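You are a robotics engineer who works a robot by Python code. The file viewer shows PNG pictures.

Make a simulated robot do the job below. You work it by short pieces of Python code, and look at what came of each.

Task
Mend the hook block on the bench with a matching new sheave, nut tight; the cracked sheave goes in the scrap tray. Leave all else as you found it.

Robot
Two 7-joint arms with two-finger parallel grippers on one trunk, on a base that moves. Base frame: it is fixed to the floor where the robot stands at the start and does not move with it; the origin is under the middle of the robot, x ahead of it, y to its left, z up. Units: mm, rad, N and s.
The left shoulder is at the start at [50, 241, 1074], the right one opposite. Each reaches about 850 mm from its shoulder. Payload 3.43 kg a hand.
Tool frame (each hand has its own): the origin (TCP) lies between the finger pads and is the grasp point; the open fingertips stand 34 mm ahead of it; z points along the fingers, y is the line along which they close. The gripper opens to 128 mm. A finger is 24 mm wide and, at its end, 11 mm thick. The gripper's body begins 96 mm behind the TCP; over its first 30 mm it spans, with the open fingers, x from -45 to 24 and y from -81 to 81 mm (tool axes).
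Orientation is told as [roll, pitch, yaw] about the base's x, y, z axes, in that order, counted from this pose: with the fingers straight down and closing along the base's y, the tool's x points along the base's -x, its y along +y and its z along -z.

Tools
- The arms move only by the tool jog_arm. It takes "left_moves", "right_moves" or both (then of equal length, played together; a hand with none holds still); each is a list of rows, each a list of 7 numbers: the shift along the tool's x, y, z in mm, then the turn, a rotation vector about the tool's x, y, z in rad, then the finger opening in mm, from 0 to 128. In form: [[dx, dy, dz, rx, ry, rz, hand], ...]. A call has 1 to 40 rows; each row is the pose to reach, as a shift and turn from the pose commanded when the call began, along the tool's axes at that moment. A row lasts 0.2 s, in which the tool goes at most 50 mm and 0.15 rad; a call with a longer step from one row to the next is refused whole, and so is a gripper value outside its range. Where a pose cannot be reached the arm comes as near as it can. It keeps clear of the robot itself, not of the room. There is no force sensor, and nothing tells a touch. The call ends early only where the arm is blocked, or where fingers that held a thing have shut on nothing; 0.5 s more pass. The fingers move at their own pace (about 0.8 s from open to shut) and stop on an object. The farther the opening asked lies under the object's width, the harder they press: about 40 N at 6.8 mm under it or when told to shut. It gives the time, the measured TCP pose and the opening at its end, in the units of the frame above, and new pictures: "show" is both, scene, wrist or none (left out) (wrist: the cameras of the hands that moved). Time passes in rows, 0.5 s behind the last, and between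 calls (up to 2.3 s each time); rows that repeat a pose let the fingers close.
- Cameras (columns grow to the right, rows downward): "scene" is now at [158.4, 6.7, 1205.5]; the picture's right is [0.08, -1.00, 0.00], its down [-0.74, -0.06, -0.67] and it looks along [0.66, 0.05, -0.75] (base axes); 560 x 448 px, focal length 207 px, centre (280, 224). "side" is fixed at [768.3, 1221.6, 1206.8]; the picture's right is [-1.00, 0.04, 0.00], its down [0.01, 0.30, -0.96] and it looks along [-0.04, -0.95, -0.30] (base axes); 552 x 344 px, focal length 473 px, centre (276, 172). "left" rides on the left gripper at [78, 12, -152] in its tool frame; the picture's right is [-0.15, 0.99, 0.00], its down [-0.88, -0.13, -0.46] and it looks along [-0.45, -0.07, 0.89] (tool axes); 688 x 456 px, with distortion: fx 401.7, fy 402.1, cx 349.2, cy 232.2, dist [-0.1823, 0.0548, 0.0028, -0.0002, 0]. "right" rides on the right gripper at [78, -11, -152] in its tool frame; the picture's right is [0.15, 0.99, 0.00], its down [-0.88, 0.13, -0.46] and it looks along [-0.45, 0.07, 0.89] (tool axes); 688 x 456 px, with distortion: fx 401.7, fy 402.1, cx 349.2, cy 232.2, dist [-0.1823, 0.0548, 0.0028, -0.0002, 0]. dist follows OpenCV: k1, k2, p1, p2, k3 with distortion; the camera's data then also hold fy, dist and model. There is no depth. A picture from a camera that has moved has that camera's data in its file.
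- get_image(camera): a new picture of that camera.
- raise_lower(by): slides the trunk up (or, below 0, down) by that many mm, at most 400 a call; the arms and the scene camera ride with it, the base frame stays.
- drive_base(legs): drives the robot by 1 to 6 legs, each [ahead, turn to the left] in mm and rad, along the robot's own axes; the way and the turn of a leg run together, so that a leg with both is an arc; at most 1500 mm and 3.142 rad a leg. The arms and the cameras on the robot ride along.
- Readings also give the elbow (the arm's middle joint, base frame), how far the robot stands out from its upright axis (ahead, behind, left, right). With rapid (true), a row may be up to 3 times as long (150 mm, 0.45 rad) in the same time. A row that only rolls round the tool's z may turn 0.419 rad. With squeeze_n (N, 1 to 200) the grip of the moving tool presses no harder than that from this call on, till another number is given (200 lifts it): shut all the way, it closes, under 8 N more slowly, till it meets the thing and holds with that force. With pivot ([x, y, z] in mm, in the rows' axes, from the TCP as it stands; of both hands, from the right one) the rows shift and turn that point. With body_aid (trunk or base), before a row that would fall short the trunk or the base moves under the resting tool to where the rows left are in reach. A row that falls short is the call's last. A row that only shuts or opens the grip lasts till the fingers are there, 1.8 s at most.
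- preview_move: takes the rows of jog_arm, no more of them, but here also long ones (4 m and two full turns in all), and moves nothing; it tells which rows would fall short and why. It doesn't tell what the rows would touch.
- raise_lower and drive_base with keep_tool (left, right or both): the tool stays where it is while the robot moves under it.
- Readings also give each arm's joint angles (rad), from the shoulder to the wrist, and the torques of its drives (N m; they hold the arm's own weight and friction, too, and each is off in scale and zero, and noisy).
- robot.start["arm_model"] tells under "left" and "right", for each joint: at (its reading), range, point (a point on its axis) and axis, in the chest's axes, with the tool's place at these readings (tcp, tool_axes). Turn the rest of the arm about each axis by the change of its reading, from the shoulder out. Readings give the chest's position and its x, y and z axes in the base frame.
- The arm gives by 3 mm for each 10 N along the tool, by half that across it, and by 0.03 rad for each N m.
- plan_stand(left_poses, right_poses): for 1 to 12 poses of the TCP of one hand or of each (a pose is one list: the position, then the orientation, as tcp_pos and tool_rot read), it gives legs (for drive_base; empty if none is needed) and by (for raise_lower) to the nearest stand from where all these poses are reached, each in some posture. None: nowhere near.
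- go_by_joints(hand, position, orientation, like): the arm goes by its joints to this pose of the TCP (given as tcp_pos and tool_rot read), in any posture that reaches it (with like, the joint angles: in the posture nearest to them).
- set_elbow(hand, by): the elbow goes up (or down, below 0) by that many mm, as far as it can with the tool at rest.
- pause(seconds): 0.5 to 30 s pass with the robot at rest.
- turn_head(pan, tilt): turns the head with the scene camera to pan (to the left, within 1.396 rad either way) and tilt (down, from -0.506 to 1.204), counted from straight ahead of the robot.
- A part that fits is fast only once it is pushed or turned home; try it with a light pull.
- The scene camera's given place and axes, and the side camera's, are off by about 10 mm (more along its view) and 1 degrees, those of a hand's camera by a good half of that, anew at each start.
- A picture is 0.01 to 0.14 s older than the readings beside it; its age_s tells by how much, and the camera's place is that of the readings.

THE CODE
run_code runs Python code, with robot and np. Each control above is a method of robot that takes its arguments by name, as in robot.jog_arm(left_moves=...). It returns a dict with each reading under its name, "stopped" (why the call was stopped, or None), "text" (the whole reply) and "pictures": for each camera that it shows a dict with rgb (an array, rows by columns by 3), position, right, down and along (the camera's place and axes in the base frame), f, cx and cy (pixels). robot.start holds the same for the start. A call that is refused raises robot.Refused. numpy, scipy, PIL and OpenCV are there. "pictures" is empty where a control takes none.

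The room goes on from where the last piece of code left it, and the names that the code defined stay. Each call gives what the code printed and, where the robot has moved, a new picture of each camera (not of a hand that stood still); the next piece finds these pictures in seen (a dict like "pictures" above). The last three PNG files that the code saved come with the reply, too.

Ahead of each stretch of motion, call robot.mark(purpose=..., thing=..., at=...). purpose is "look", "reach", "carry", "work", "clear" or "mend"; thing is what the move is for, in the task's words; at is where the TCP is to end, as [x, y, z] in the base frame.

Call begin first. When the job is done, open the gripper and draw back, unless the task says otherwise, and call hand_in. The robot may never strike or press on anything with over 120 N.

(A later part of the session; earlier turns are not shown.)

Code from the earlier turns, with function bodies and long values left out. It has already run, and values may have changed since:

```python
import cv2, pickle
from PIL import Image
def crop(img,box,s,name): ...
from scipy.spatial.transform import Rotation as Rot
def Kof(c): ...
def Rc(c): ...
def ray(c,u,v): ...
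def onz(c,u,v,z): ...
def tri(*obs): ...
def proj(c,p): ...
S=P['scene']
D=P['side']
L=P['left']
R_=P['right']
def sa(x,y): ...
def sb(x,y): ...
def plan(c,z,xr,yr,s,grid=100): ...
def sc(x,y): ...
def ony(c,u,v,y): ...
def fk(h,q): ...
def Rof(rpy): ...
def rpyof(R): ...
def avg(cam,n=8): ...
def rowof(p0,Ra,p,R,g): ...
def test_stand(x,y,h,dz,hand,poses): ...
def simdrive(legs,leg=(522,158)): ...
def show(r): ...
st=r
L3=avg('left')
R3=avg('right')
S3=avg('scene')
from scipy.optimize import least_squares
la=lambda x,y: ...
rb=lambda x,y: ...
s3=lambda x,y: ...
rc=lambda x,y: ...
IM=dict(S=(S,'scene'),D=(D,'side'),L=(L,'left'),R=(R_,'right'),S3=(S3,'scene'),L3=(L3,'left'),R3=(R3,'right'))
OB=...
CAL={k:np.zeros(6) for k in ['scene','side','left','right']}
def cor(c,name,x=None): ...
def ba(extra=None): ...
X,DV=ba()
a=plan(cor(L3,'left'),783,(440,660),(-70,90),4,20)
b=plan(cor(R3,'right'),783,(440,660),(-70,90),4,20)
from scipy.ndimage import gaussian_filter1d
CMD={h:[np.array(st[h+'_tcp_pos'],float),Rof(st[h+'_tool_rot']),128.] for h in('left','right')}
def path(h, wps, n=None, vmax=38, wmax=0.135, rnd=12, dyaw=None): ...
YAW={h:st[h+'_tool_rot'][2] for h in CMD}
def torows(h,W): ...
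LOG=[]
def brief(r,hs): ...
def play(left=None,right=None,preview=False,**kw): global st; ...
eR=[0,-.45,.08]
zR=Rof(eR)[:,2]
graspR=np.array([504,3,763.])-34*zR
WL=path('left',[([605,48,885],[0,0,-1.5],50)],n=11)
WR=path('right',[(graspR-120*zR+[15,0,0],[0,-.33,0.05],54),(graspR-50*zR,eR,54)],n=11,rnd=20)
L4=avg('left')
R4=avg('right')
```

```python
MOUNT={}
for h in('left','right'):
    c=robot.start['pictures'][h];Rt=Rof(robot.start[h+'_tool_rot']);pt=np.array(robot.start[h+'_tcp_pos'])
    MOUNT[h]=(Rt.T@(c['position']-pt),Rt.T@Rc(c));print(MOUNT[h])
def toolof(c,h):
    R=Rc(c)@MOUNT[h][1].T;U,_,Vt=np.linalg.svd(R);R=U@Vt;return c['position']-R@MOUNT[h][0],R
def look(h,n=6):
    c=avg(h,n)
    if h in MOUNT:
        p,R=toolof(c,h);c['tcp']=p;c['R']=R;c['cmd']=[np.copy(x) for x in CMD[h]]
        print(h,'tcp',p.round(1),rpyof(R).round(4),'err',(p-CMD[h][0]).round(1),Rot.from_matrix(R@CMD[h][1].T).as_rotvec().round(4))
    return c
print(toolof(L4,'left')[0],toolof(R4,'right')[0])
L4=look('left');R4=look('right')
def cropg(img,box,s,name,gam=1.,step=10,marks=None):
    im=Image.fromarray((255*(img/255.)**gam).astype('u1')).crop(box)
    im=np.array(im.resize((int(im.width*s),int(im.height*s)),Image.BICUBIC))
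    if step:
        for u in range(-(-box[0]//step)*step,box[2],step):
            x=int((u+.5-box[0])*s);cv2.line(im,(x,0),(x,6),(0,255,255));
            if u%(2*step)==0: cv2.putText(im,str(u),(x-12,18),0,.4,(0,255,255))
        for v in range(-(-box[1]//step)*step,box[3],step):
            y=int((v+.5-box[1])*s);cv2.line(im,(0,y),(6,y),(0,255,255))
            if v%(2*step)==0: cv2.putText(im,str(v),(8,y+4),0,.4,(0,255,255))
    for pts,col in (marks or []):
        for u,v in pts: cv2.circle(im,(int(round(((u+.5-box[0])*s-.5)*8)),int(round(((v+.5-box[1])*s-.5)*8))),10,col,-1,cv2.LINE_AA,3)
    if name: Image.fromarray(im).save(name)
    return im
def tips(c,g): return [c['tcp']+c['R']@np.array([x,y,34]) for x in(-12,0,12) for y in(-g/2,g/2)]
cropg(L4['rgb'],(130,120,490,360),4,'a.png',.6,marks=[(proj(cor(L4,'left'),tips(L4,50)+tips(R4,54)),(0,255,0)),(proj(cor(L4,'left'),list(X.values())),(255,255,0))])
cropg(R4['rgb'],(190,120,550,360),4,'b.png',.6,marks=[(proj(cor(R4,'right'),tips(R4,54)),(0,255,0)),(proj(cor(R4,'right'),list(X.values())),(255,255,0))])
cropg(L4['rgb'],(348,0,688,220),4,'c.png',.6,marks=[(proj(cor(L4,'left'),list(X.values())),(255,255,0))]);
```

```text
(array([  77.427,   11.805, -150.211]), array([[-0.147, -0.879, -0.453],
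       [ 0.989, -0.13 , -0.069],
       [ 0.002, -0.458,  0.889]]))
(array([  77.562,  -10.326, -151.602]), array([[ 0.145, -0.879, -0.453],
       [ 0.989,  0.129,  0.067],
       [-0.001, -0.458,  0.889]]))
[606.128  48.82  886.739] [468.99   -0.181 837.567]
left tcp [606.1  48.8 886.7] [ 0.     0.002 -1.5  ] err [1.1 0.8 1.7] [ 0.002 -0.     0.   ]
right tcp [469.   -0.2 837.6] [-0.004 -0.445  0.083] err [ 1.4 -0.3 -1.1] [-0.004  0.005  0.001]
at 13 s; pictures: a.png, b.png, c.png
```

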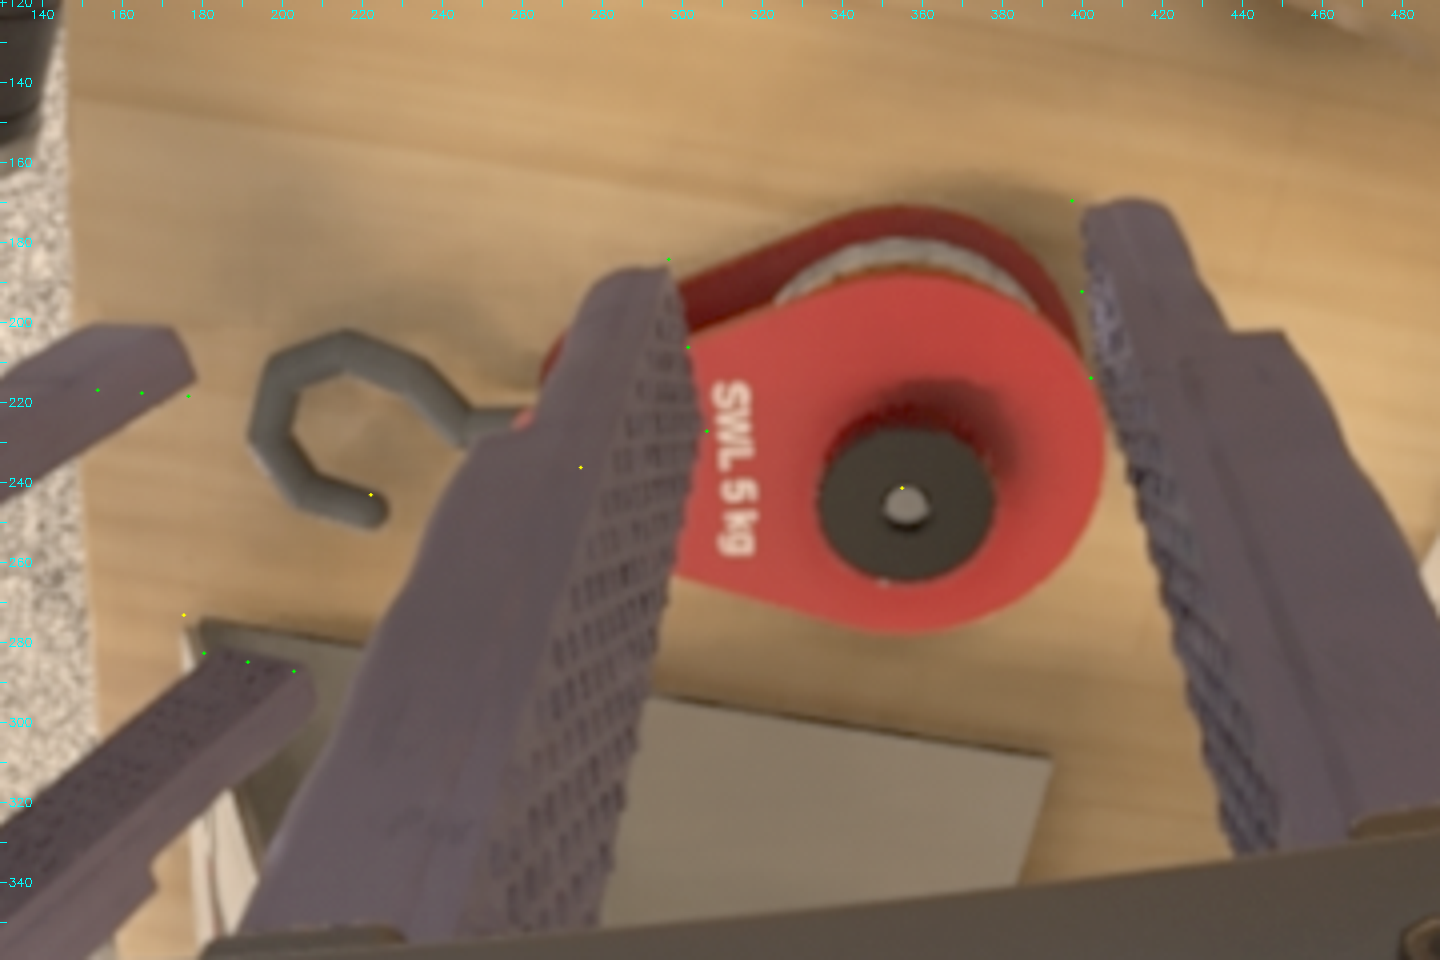

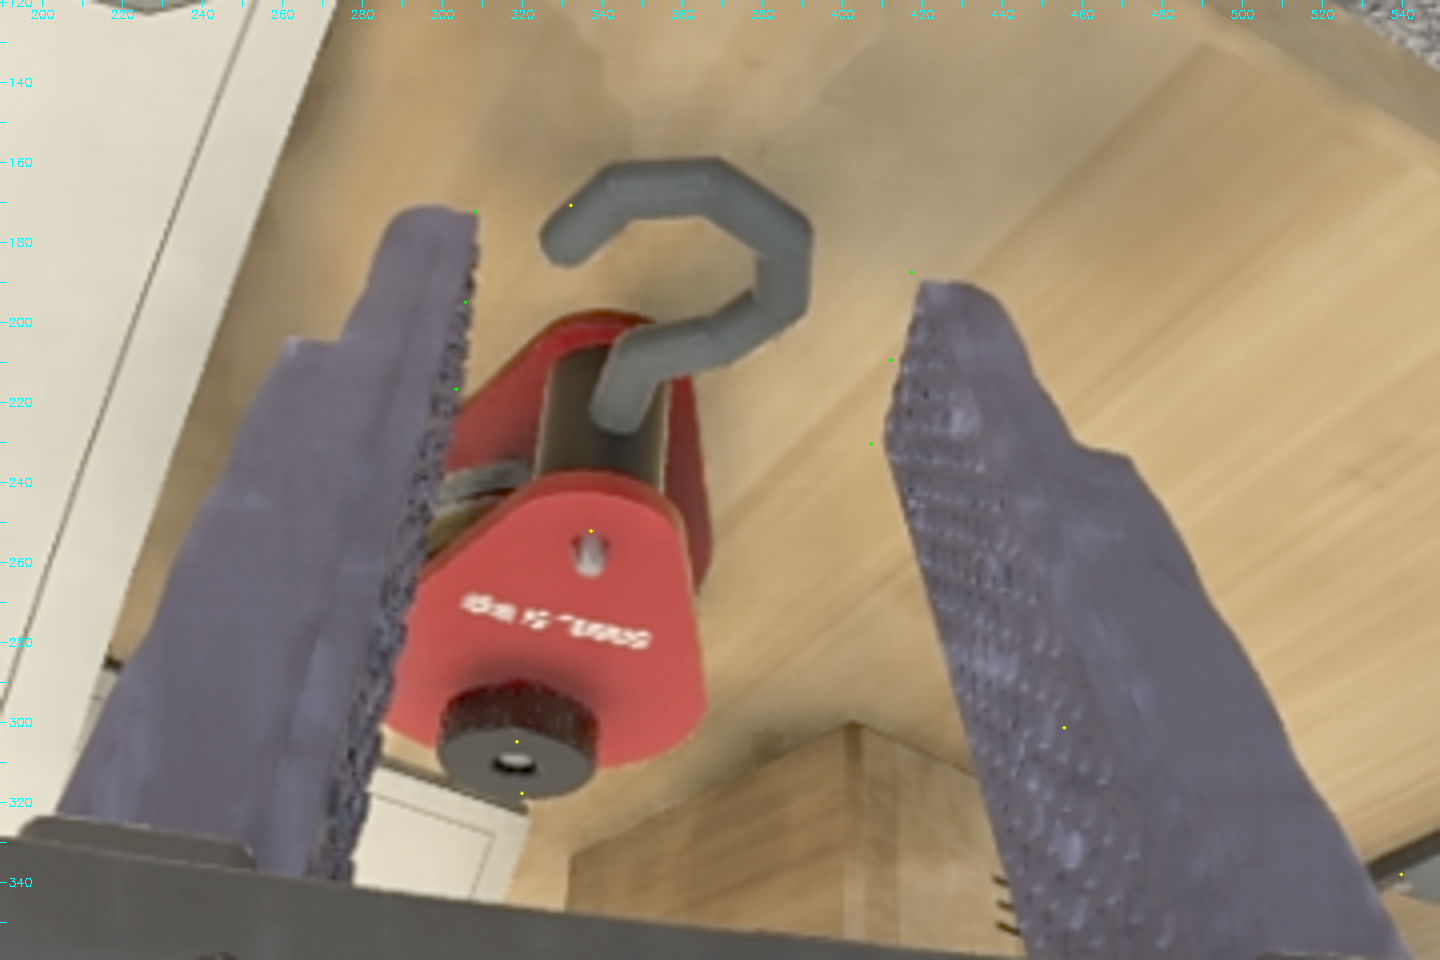

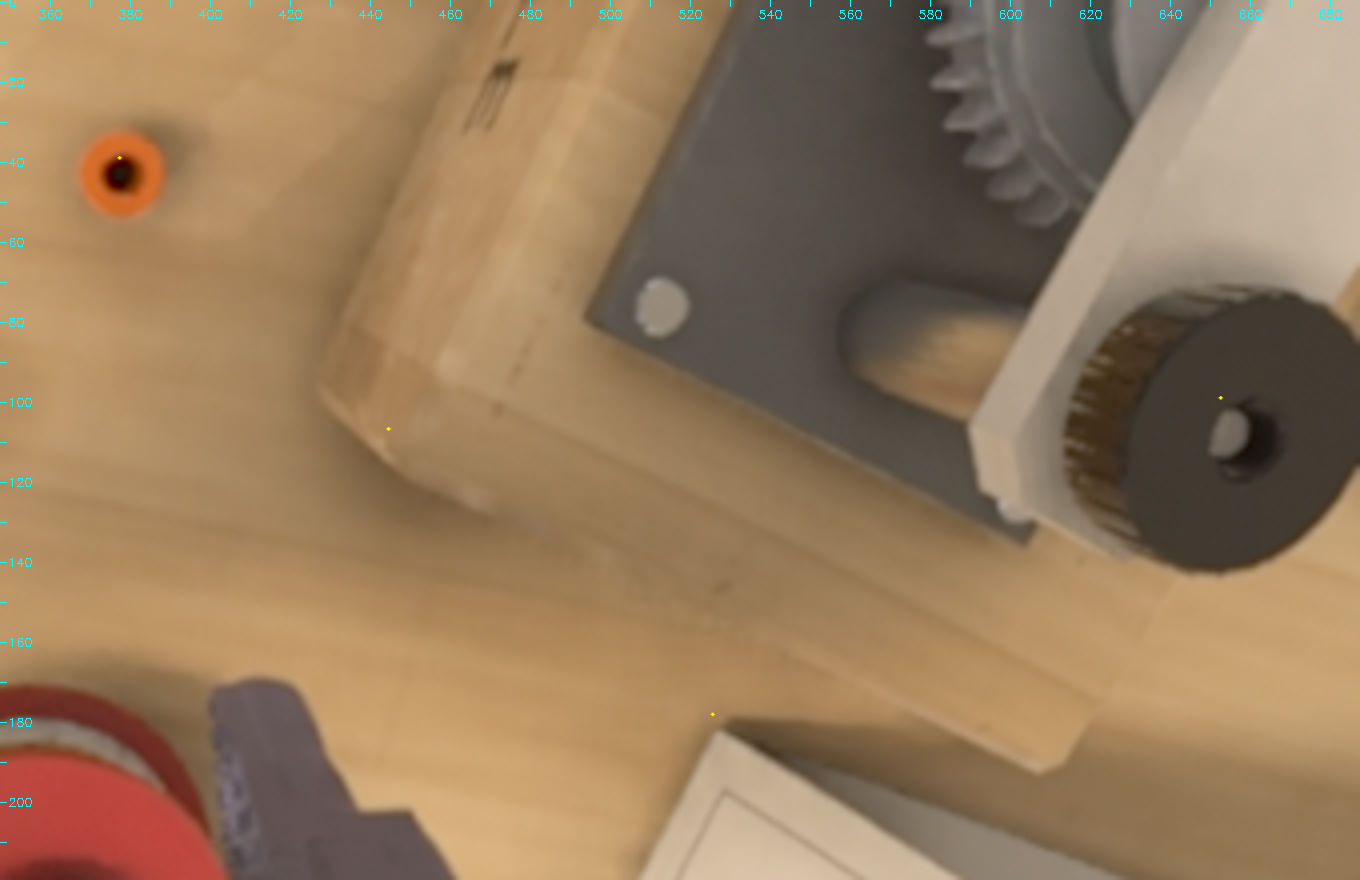

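```python
def orth(R): U,_,Vt=np.linalg.svd(R);return U@Vt
READ={'0':robot.start,'3':None,'4':LOG[-1][1]}
READ['3']={'left_tcp_pos':[623.6,184.2,1074.8],'left_tool_rot':[0,-.001,-.505],'right_tcp_pos':[394.0,-106.5,1044.5],'right_tool_rot':[.001,.002,-.505]}
PAIRS={'left':[(L,READ['0']),(L3,READ['3']),(L4,READ['4'])],'right':[(R_,READ['0']),(R3,READ['3']),(R4,READ['4'])]}
for h in PAIRS:
    ms=[(Rof(r[h+'_tool_rot']).T@(c['position']-r[h+'_tcp_pos']),Rof(r[h+'_tool_rot']).T@Rc(c)) for c,r in PAIRS[h]]
    print(np.array([m[0] for m in ms]));print(orth(sum(m[1] for m in ms)))
a=np.arctan2(.148,.989);t=np.arccos(.889)
for h,sg in(('left',1),('right',-1)):
    MOUNT[h]=(np.array([77.9,11.7 if sg>0 else -11.2,-151.7]),orth(sum(Rof(r[h+'_tool_rot']).T@Rc(c) for c,r in PAIRS[h])))
def camat(c,h,p,R):
    d=dict(c);d['tcp']=np.array(p,float);d['R']=R;d['position']=p+R@MOUNT[h][0];d['right'],d['down'],d['along']=(R@MOUNT[h][1]).T;return d
def fuse(c,h,r):
    p1,R1=toolof(c,h);R=orth(R1+Rof(r[h+'_tool_rot']));p1=c['position']-R@MOUNT[h][0]
    d=camat(c,h,(p1+r[h+'_tcp_pos'])/2,R);d['gap']=r.get(h+'_finger_gap');d['read']=r;return d
def look(h,n=6):
    c=avg(h,n)
    if h in MOUNT:
        c=fuse(c,h,{k:v for k,v in st.items() if k!='pictures'});c['cmd']=[np.copy(x) for x in CMD[h]];p,R=c['tcp'],c['R']
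        print(h,'tcp',p.round(1),rpyof(R).round(4),'err',(p-CMD[h][0]).round(1),Rot.from_matrix(R@CMD[h][1].T).as_rotvec().round(4))
    return c
for k,h,i in(('L','left',0),('L3','left',1),('L4','left',2),('R','right',0),('R3','right',1),('R4','right',2)):
    IM[k]=(fuse(PAIRS[h][i][0],h,PAIRS[h][i][1]),h)
cv=lambda x0,y0,s:(lambda x,y:(x0+x/s-.5,y0+y/s-.5))
l4=cv(130,120,4);r4=cv(190,120,4);l4c=cv(348,0,4)
OB['nut'].update(L4=l4(906,505),R4=r4(516,762));OB['htip'].update(L4=l4(370,511),R4=r4(566,240))
OB['pin'].update(R4=r4(590,566));OB['bBL'].update(L4=l4(181,632),R4=(290.5,75));OB['b2BL'].update(L4=l4c(719,729),R4=r4(529,815))
OB['red'].update(L4=l4c(123,174));OB['snut'].update(L4=l4c(1250,437));OB['sscr']=dict(L4=l4c(662,307),L3=la(735,463),S3=s3(455,308))
OB['hfront']=dict(L4=l4(269,436),R4=r4(712,186),R3=rb(351,527),L3=la(115,116));del OB['hfront']['L3']
OB['stud']=dict(L4=l4(905,503),R4=r4(516,758))
del OB['boxc']
FT={'left':[(1,-1,51.3,l4(668,268)),(-1,-1,51.3,l4(702,418)),(1,1,51.3,l4(1083,210)),(1,-1,127.8,la(375,408)),(-1,-1,127.8,la(411,545)),(1,1,127.8,la(1246,290)),(-1,1,127.8,la(1247,428))],
 'right':[(1,-1,55.1,r4(477,213)),(1,1,55.1,r4(921,283)),(-1,1,55.1,r4(885,440)),(1,-1,127.9,rc(617,192)),(-1,-1,127.9,rc(616,298)),(1,1,127.9,rc(1266,289)),(-1,1,127.9,rc(1237,387))]}
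def toolcam(h,x=None): return cor(camat(IM['L' if h=='left' else 'R'][0],h,np.zeros(3),np.eye(3)),h,x)
def fingers(cal,Xs):
    res=[]
    for h in FT:
        c=toolcam(h,cal[h]);res+=list(((proj(c,[[sx*11,sy*g/2,34] for sx,sy,g,uv in FT[h]])-np.array([f[3] for f in FT[h]]))/1.2).ravel())
    return res
X,DV=ba(fingers);print(np.array(fingers(CAL,X)).reshape(-1,2).T*1.2)
a=plan(cor(*IM['L4']),X['htip'][2],(460,660),(-60,60),5,20);b=plan(cor(*IM['R4']),X['htip'][2],(460,660),(-60,60),5,20)
Image.fromarray(np.hstack([a,b])).save('a.png')
```

```text
[[  77.427   11.805 -150.211]
 [  75.962   12.427 -150.976]
 [  75.686   11.82  -150.888]]
[[-0.147 -0.88  -0.452]
 [ 0.989 -0.13  -0.068]
 [ 0.001 -0.457  0.889]]
[[  77.562  -10.326 -151.602]
 [  77.563  -11.595 -150.457]
 [  76.546  -11.833 -150.411]]
[[ 0.147 -0.88  -0.452]
 [ 0.989  0.131  0.067]
 [ 0.001 -0.457  0.889]]
cost 34.55034005884533 250 2.5301710670243955
scene [ -4.299   6.017 -15.181  -0.008   0.007  -0.014] [2.896 3.214 1.644 0.005 0.005 0.003]
side [ 1.972  3.031  3.668 -0.002 -0.007  0.004] [5.205 5.434 5.953 0.005 0.004 0.006]
left [-1.035  1.211 -3.007 -0.005 -0.     0.002] [0.769 0.721 0.902 0.003 0.003 0.002]
right [-6.983 -1.088 -2.361 -0.007  0.002 -0.003] [0.695 0.833 0.882 0.004 0.003 0.003]
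bBL [446.9 -46.3 762.4] [0.7 0.6 1.5]
bBR [ 337.6 -448.6  762.6] [1.8 3.9 4.8]
bTL [ 591.1  -87.6 1019.4] [2.1 2.1 2.1]
red [628.2 121.8 774.7] [0.7 0.7 1.5]
nut [605.   -1.2 809.8] [0.7 0.7 1.3]
pin [549.3   1.3 800.1] [0.9 0.7 1.4]
b2BL [738.6  16.6 760.3] [1.2 1.  2.1]
snut [723.1 100.6 903.9] [1.2 0.9 1.7]
snut2 [805.9 274.1 903.1] [1.9 1.7 2.1]
crank [776.7 213.8 932.8] [1.5 1.  2. ]
scrB [695.6 258.7 766.1] [2.4 1.2 6.4]
scrF [623. 278. 767.] [1.2 1.  2.2]
htip [501.4 -13.6 776. ] [0.7 0.6 1.3]
shS [1017.5   96.5  768.8] [2.8 3.1 3.6]
sscr [692.  104.4 834.3] [1.4 0.9 3.5]
hfront [485.2   4.3 776.2] [0.7 0.6 1.3]
stud [604.9  -1.2 808.9] [0.7 0.7 1.3]
[[ 1.34   1.322 -0.778 -0.712  0.273 -0.126  0.327  1.421 -0.4   -0.778
   0.376 -0.607  0.606 -0.182]
 [-0.446  0.791 -0.35   1.043 -0.804 -0.526  0.293  1.268 -0.389 -1.116
   0.992  0.634 -0.145 -0.788]]
at 13 s; pictures: a.png
```

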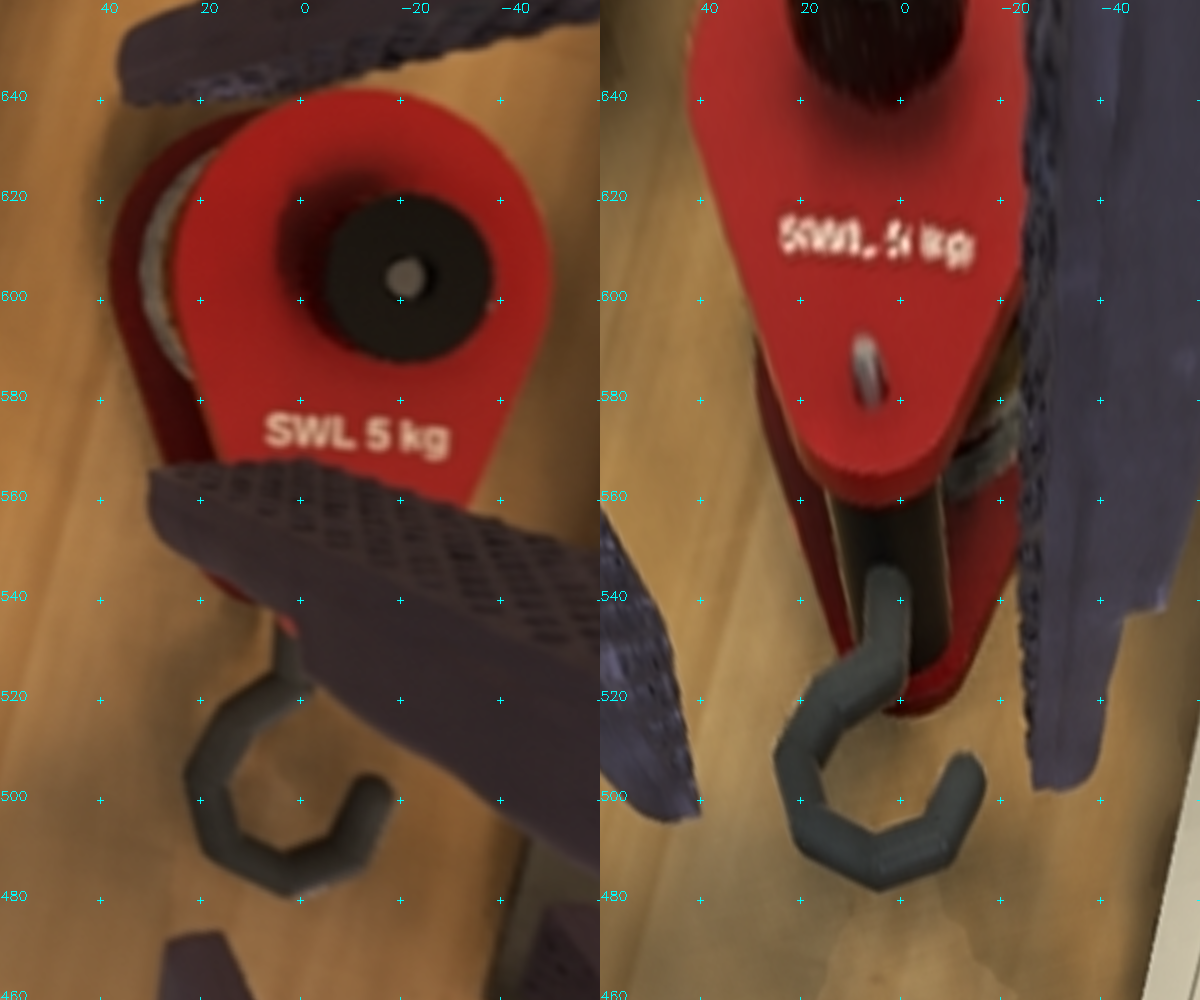

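```python
def grip(W,g,n=1):
    w=np.array(W[-1]).copy();w[6]=g;return np.vstack([W]+[w]*n)
def here(h):
    p,R,g=CMD[h];e=rpyof(R);e[2]+=2*np.pi*round((YAW[h]-e[2])/2/np.pi);return np.r_[p,e,g][None]
eR=[0,-.45,0.0];zR=Rof(eR)[:,2];graspR=np.array([506.5,5,768.5])-34*zR
WR=grip(path('right',[(graspR,eR,54)],n=4),28)
play(right=np.vstack([WR,WR[-1]+[0,47,0,0,0,0,0]]),preview=True)
robot.mark(purpose='reach',thing='hook of the hook block',at=[float(v) for v in graspR])
r=play(right=WR)
L5=look('left');R5=look('right')
cropg(L5['rgb'],(130,120,490,360),4,'a.png',.7,marks=[([OB['nut']['L4'],OB['htip']['L4'],OB['hfront']['L4']],(0,255,0))]);cropg(R5['rgb'],(190,120,550,360),4,'b.png',.7);
```

```text
every row is in reach
t 15.2 stopped None
  right [491.0, 5.3, 799.5] [-0.005, -0.449, 0.001] gap 41.5 err [-0.7  0.3  0.4] [-0.005  0.001 -0.001] 
    q [1.08, 0.485, -1.733, 2.135, -2.58, 1.347, -1.869] tau [8.9, -0.56, 5.58, 2.91, -0.41, -0.16, 0.08] elbow [265.9, -267.5, 1048.5]
left tcp [606.   49.3 886. ] [-0.    -0.    -1.499] err [1.  1.3 1. ] [-0.     0.     0.001]
right tcp [491.5   5.  798.2] [-0.006 -0.448  0.001] err [-0.2 -0.  -0.9] [-0.006  0.002 -0.002]
at 15 s; pictures: scene, right, side, a.png, b.png
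```

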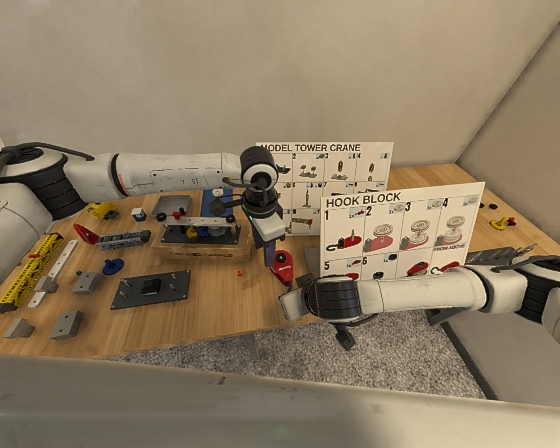

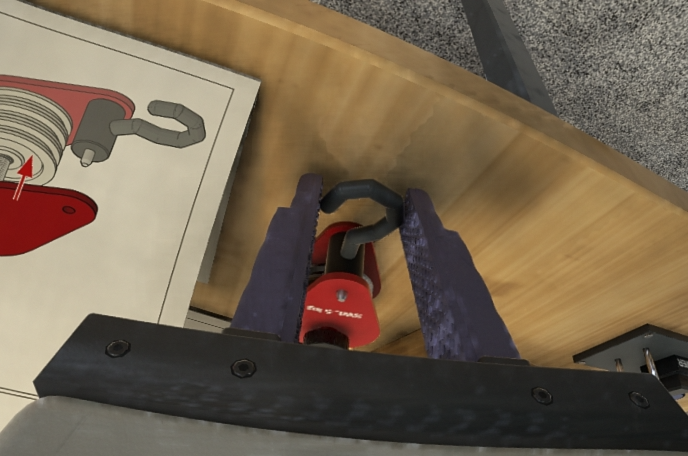

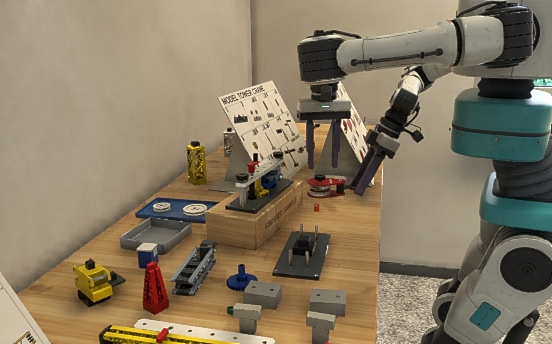

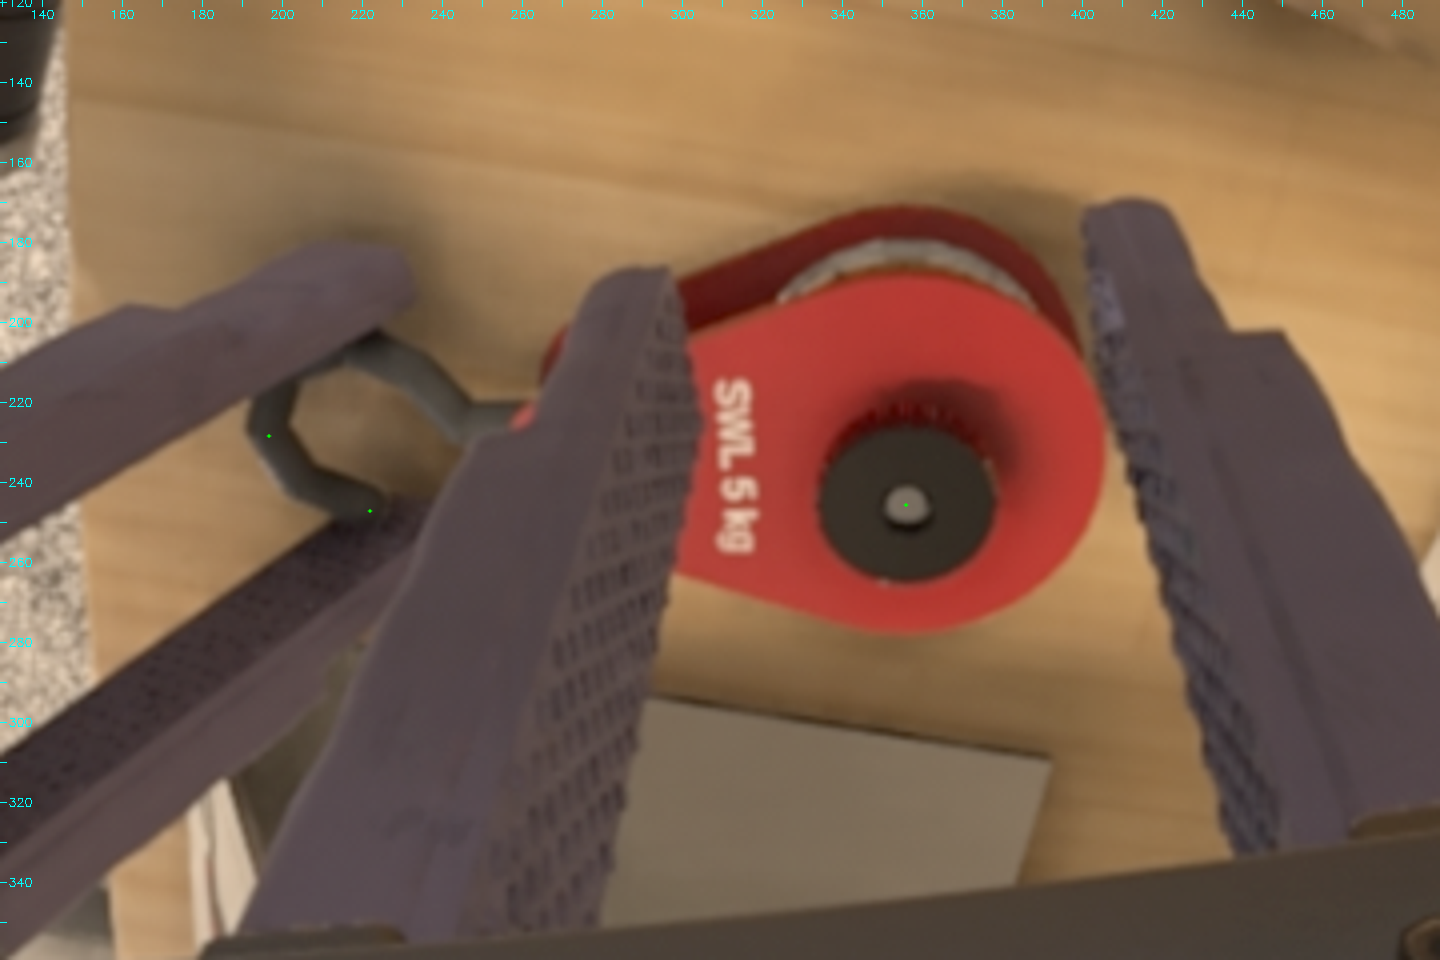

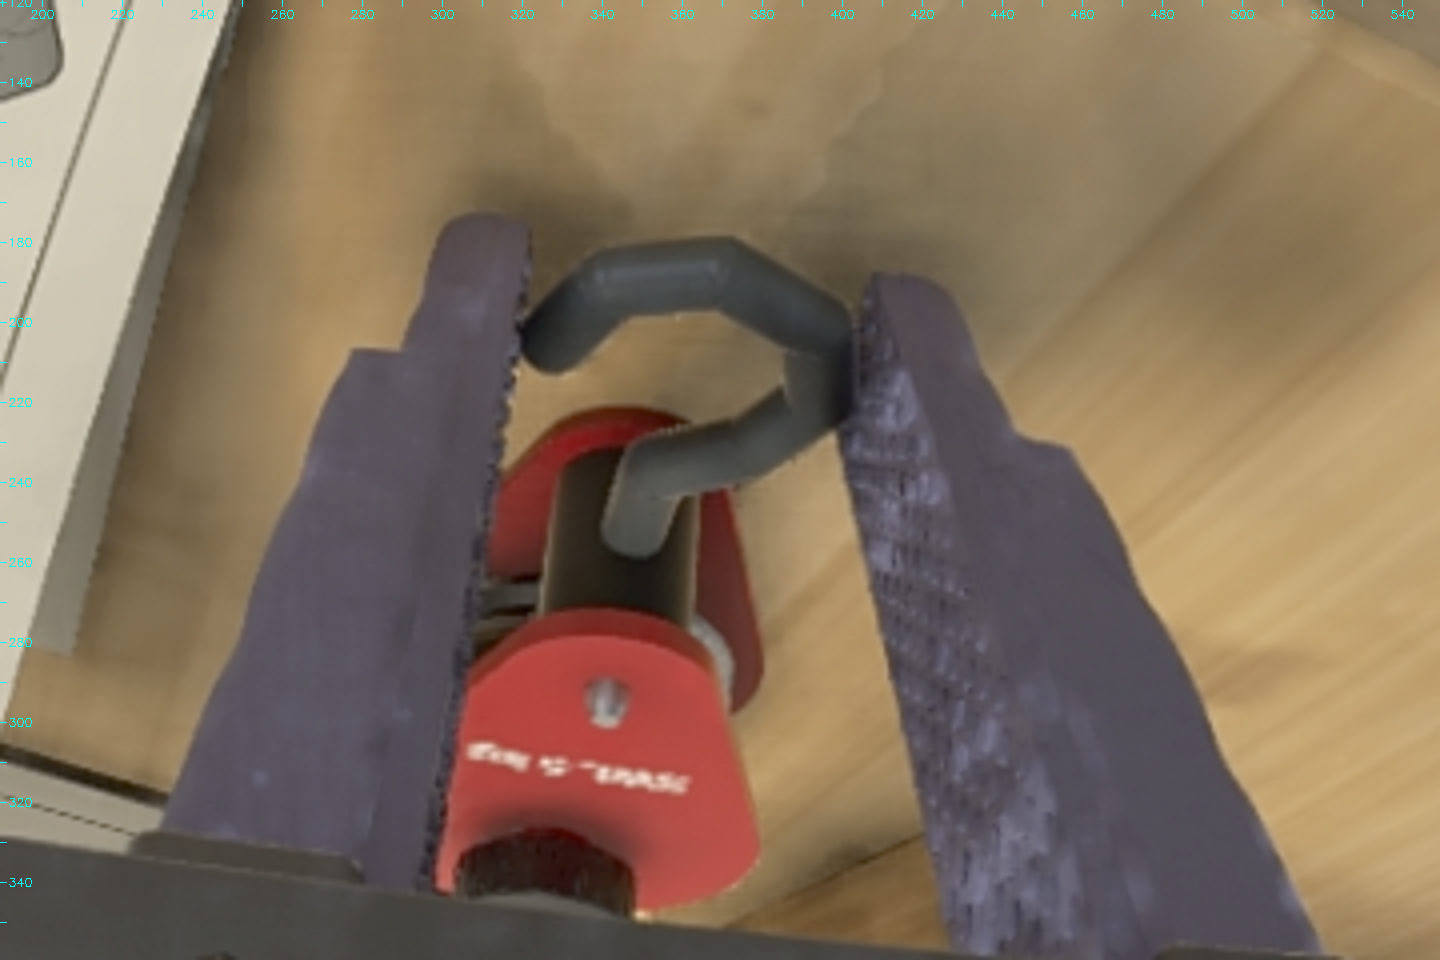

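```python
holdR=graspR+[0,45,0]
robot.mark(purpose='carry',thing='hook block',at=[float(v) for v in holdR])
r=play(right=path('right',[(holdR,eR,28)],n=6))
L6=look('left');R6=look('right');D6=avg('side')
cropg(L6['rgb'],(170,70,470,270),4.8,'a.png',.7);cropg(R6['rgb'],(190,120,550,360),4,'b.png',.7);cropg(D6['rgb'],(270,20,450,220),5,'c.png',.8);
```

```text
t 16.7 stopped None
  right [490.8, 48.2, 798.7] [-0.007, -0.453, -0.008] gap 41.5 err [-0.9 -1.8 -0.4] [-0.006 -0.003 -0.011] 
    q [1.051, 0.344, -1.74, 2.103, -2.609, 1.44, -1.789] tau [7.93, -2.19, 5.16, 3.41, 0.05, -0.8, -0.16] elbow [295.3, -234.2, 1031.8]
left tcp [605.9  49.1 886. ] [-0.    -0.    -1.499] err [0.9 1.1 1. ] [-0.     0.     0.001]
right tcp [491.9  48.7 798.5] [-0.007 -0.451 -0.006] err [ 0.2 -1.3 -0.6] [-0.006 -0.001 -0.01 ]
at 17 s; pictures: scene, right, side, a.png, b.png, c.png
```

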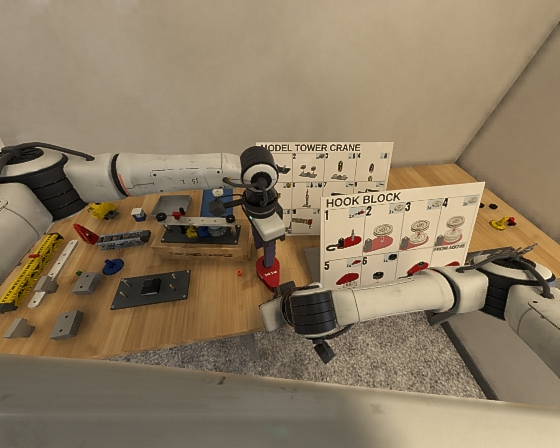

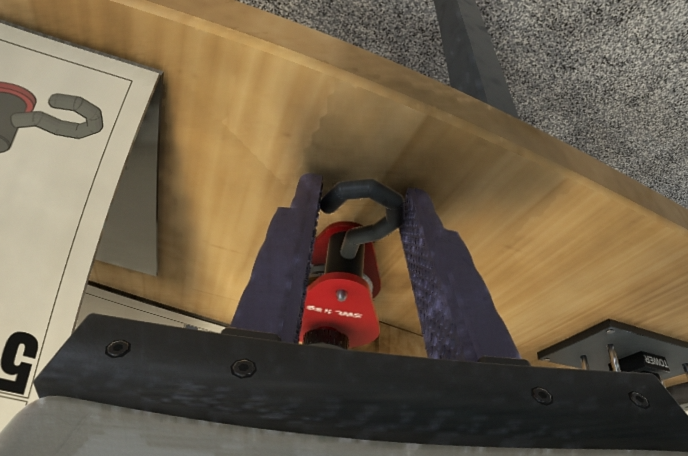

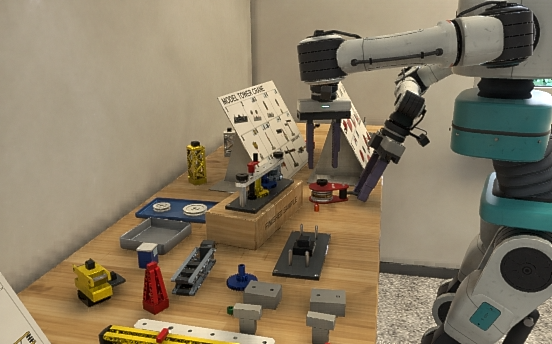

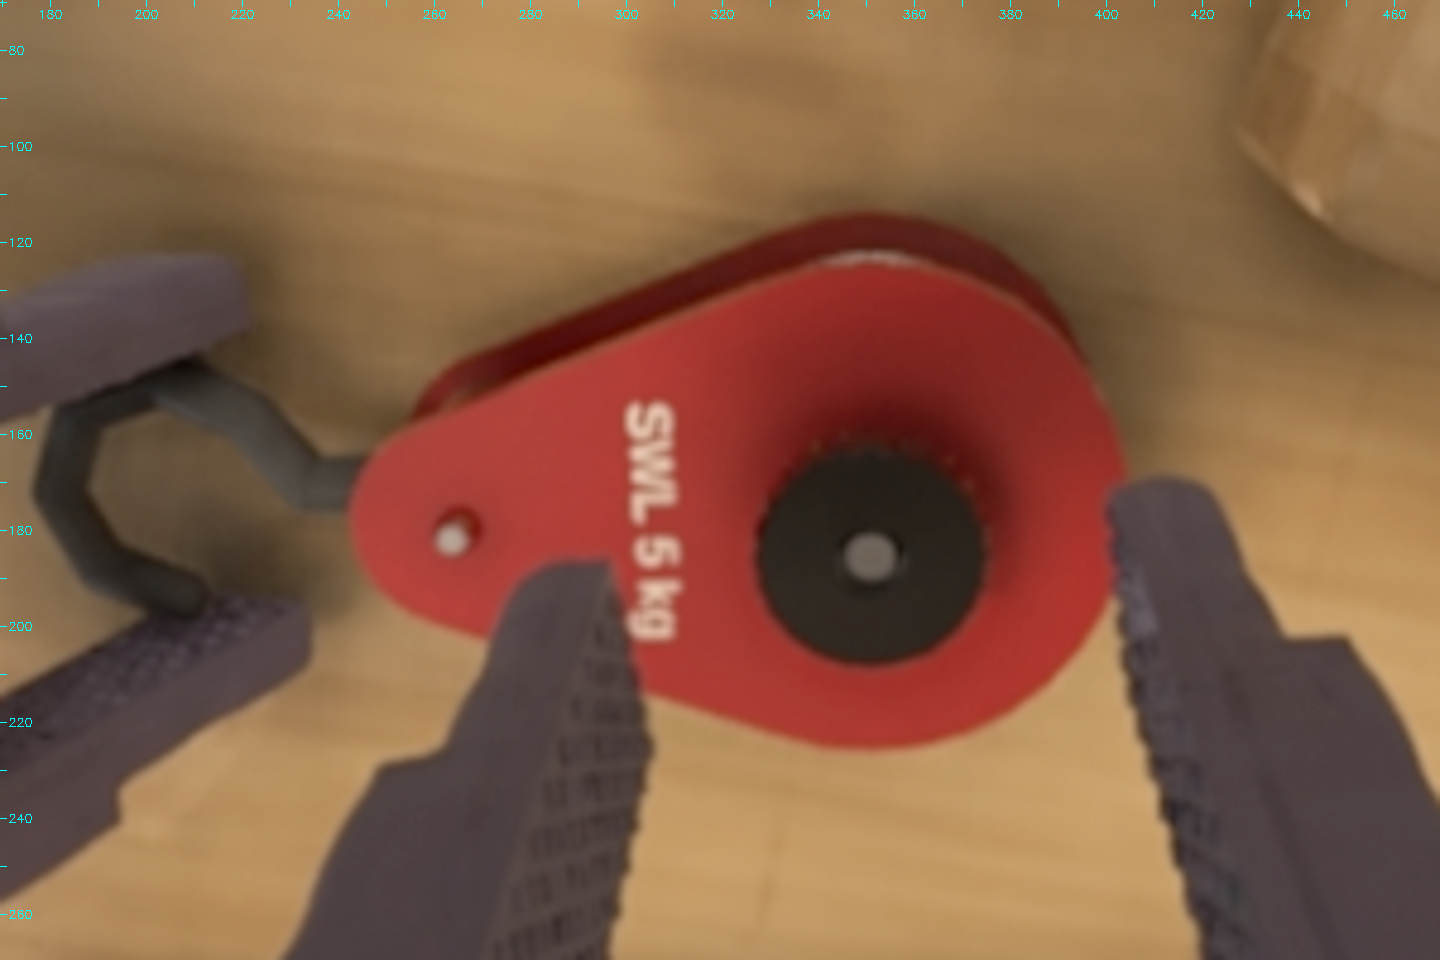

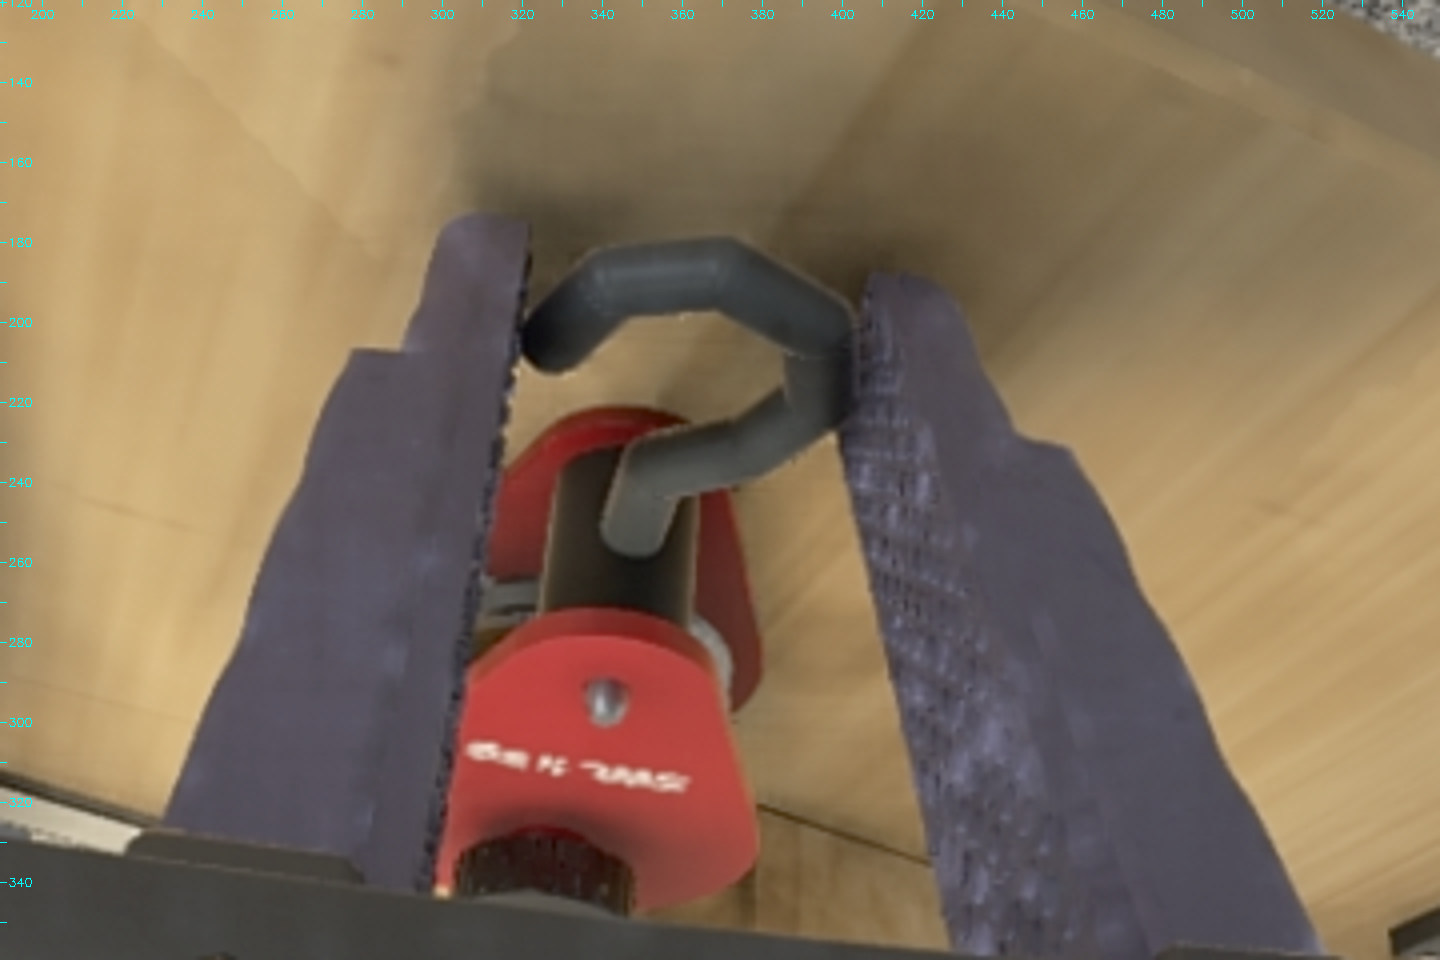

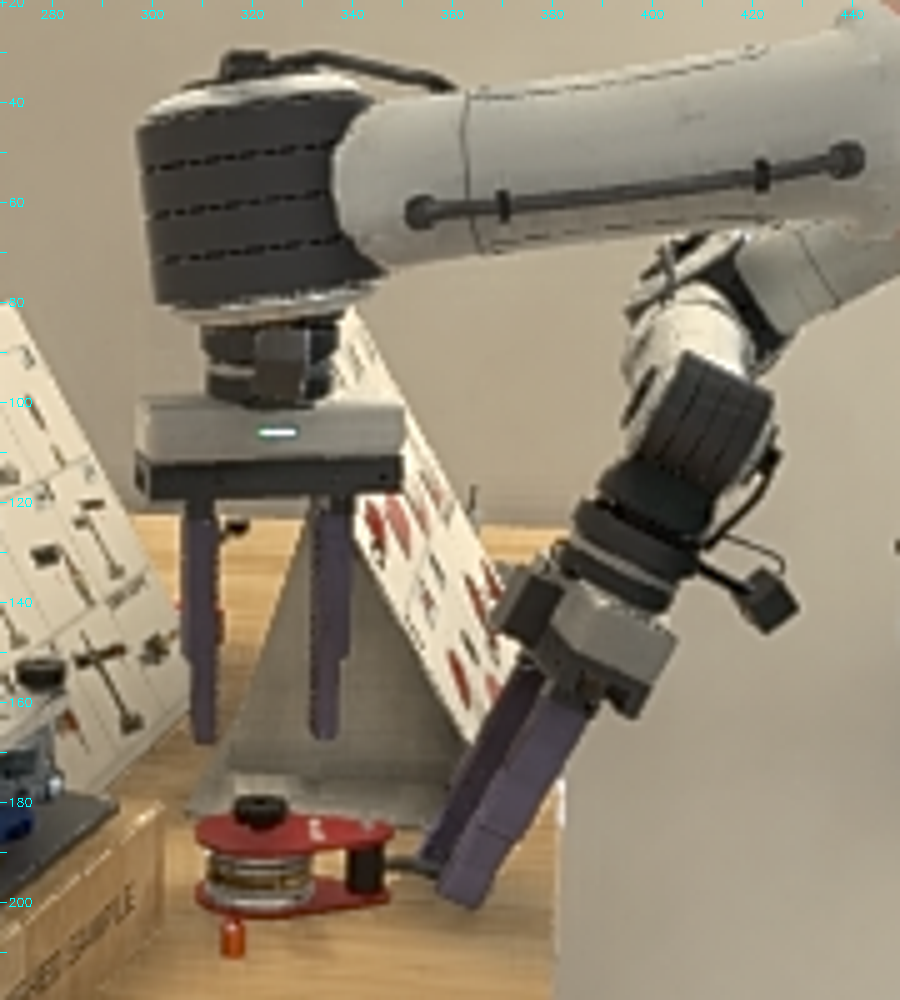

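```python
from scipy.ndimage import map_coordinates
def edges(c,ctr,r,angs,w=2.,chan=None,sign=0):
    img=c['rgb'].astype(float)
    ds=np.linspace(-w,w,41);out=[]
    for a in angs:
        pts=np.array(ctr)+np.outer(r+ds,[np.cos(a),np.sin(a),0]);uv=proj(c,pts)
        pr=np.array([map_coordinates(img[...,k],[uv[:,1],uv[:,0]],order=1) for k in range(3)]).T
        g=gaussian_filter1d(pr,max(1.,.3/(ds[1]-ds[0])),axis=0,order=1,mode='nearest')
        m=np.linalg.norm(g,axis=1) if chan is None else sign*(g@np.array(chan,float))
        i=m.argmax()
        if 3<i<37:
            lo=i;hi=i
            while lo>0 and m[lo-1]>.6*m[i]: lo-=1
            while hi<40 and m[hi+1]>.6*m[i]: hi+=1
            ww=m[lo:hi+1]-.6*m[i];out.append((pts[lo:hi+1]*ww[:,None]).sum(0)/ww.sum())
    return np.array(out)
def circ(c,ctr,r,rng=((0,360),),w=2.,fixr=False,it=3,**kw):
    angs=np.radians(np.concatenate([np.arange(a,b,3.) for a,b in rng]));ctr=np.array(ctr,float)
    for _ in range(it):
        E=edges(c,ctr,r,angs,w,**kw)
        s=least_squares(lambda x:np.hypot(E[:,0]-x[0],E[:,1]-x[1])-(r if fixr else x[2]),[ctr[0],ctr[1],r],loss='cauchy',f_scale=.2)
        ctr[:2]=s.x[:2];r=r if fixr else s.x[2]
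    return ctr.round(2),round(r,2),round(float(np.median(np.abs(s.fun))),2),len(E)
def ring(ctr,r,n=48): a=np.arange(n)*2*np.pi/n;return np.array(ctr)+np.c_[r*np.cos(a),r*np.sin(a),0*a]
l6=cv(170,70,4.8);cL=cor(L6,'left');cR=cor(R6,'right');c4=cor(*IM['L4']);cr4=cor(*IM['R4'])
print('pin hole',tri((cL,*l6(457,531)),(cR,*r4(606,694))),'pin top',tri((cL,*l6(451,541)),(cR,*r4(606,715))))
for z in(808,810,812):
    print(z,circ(c4,onz(c4,*l4(906,505),z),15,((150,390),)),circ(cr4,onz(cr4,*r4(516,762),z),15,((-80,80),)),circ(cL,onz(cL,*l6(871,558),z),15,((150,390),)))
for z in(796,798,800):
    print(z,circ(c4,[605,-1.2,z],35,((-105,10),),w=3),circ(cr4,[605,-1.2,z],35,((25,100),(-100,-60)),w=3),circ(cL,[603,42,z],35,((-105,-20),(0,20)),w=3))
print('base',circ(c4,[605,-1.2,760],35,((50,105),),w=3,fixr=True),circ(c4,[605,-1.2,764],30,((50,125),),w=2,fixr=True))
```

```text
pin hole (array([549.6,  44.6, 798. ]), [0.4, 0.4]) pin top (array([549.3,  44.7, 801.4]), [0.6, 0.6])
808 (array([605.19,  -3.47, 808.  ]), np.float64(15.03), 0.06, 80) (array([614.3 ,  -0.06, 808.  ]), np.float64(14.66), 0.14, 54) (array([604.97,  39.22, 808.  ]), np.float64(14.99), 0.05, 80)
810 (array([605.25,  -2.34, 810.  ]), np.float64(14.9), 0.06, 80) (array([610.11,  -0.48, 810.  ]), np.float64(14.44), 0.14, 54) (array([605.02,  39.99, 810.  ]), np.float64(14.86), 0.05, 80)
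812 (array([605.3 ,  -1.21, 812.  ]), np.float64(14.78), 0.06, 80) (array([605.95,  -0.89, 812.  ]), np.float64(14.22), 0.13, 54) (array([605.07,  40.75, 812.  ]), np.float64(14.73), 0.05, 80)
796 (array([604.39,  -1.  , 796.  ]), np.float64(35.79), 0.08, 38) (array([606.54,   1.2 , 796.  ]), np.float64(33.08), 0.21, 37) (array([605.05,  40.58, 796.  ]), np.float64(34.79), 0.05, 35)
798 (array([604.38,   0.21, 798.  ]), np.float64(35.65), 0.08, 37) (array([602.87,   0.73, 798.  ]), np.float64(32.69), 0.23, 35) (array([605.1 ,  41.29, 798.  ]), np.float64(34.51), 0.05, 35)
800 (array([604.5 ,   1.12, 800.  ]), np.float64(35.21), 0.09, 38) (array([598.97,  -0.17, 800.  ]), np.float64(32.75), 0.31, 36) (array([605.15,  42.01, 800.  ]), np.float64(34.23), 0.05, 35)
base (array([605.12,  -1.97, 760.  ]), 35, 0.07, 19) (array([605.32,  -2.44, 764.  ]), 30, 0.09, 25)
at 17 s; pictures: none, as the robot has not moved
```

```python
OFF=np.array([.8,.9,.8])
AX=np.array([605.1,40.6])
pn=np.r_[AX,835.7]-OFF
robot.mark(purpose='reach',thing='nut',at=[float(v) for v in pn])
r=play(left=path('left',[(pn,[0,0,-1.56],42)],n=4))
L7=look('left');R7=look('right');cL=cor(L7,'left')
for z in(810,812): print(circ(cL,[605,40.6,z],15,((200,340),(50,130)),w=1.5),circ(cL,[605,40.6,z],14.8,((180,360),),w=2,fixr=True))
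cropg(L7['rgb'],(240,130,480,290),6,'a.png',.6,marks=[(proj(cL,ring(np.r_[L7['tcp'][:2],812],14.8)),(0,255,0))]);cropg(R7['rgb'],(260,250,420,360),8,'b.png',.6);
```

```text
t 18.0 stopped None
  left [603.3, 41.1, 835.9] [0.003, 0.002, -1.561] gap 42.4 err [-1.   1.4  1. ] [ 0.002 -0.003 -0.001] 
    q [1.363, 0.387, -1.658, 1.632, -1.778, 1.422, -2.929] tau [12.27, 0.34, 6.69, 0.88, -0.1, -0.12, 0.09] elbow [644.6, 334.2, 1121.8]
left tcp [604.1  40.7 835.7] [ 0.005  0.003 -1.562] err [-0.2  1.   0.8] [ 0.003 -0.005 -0.002]
right tcp [491.9  48.9 798.5] [-0.007 -0.449 -0.004] err [ 0.1 -1.1 -0.6] [-0.006  0.001 -0.007]
(array([603.56,  39.67, 810.  ]), np.float64(14.64), 0.05, 74) (array([603.62,  39.87, 810.  ]), 14.8, 0.04, 60)
(array([603.67,  40.54, 812.  ]), np.float64(14.47), 0.06, 74) (array([603.73,  40.95, 812.  ]), 14.8, 0.05, 60)
at 18 s; pictures: scene, left, side, a.png, b.png
```

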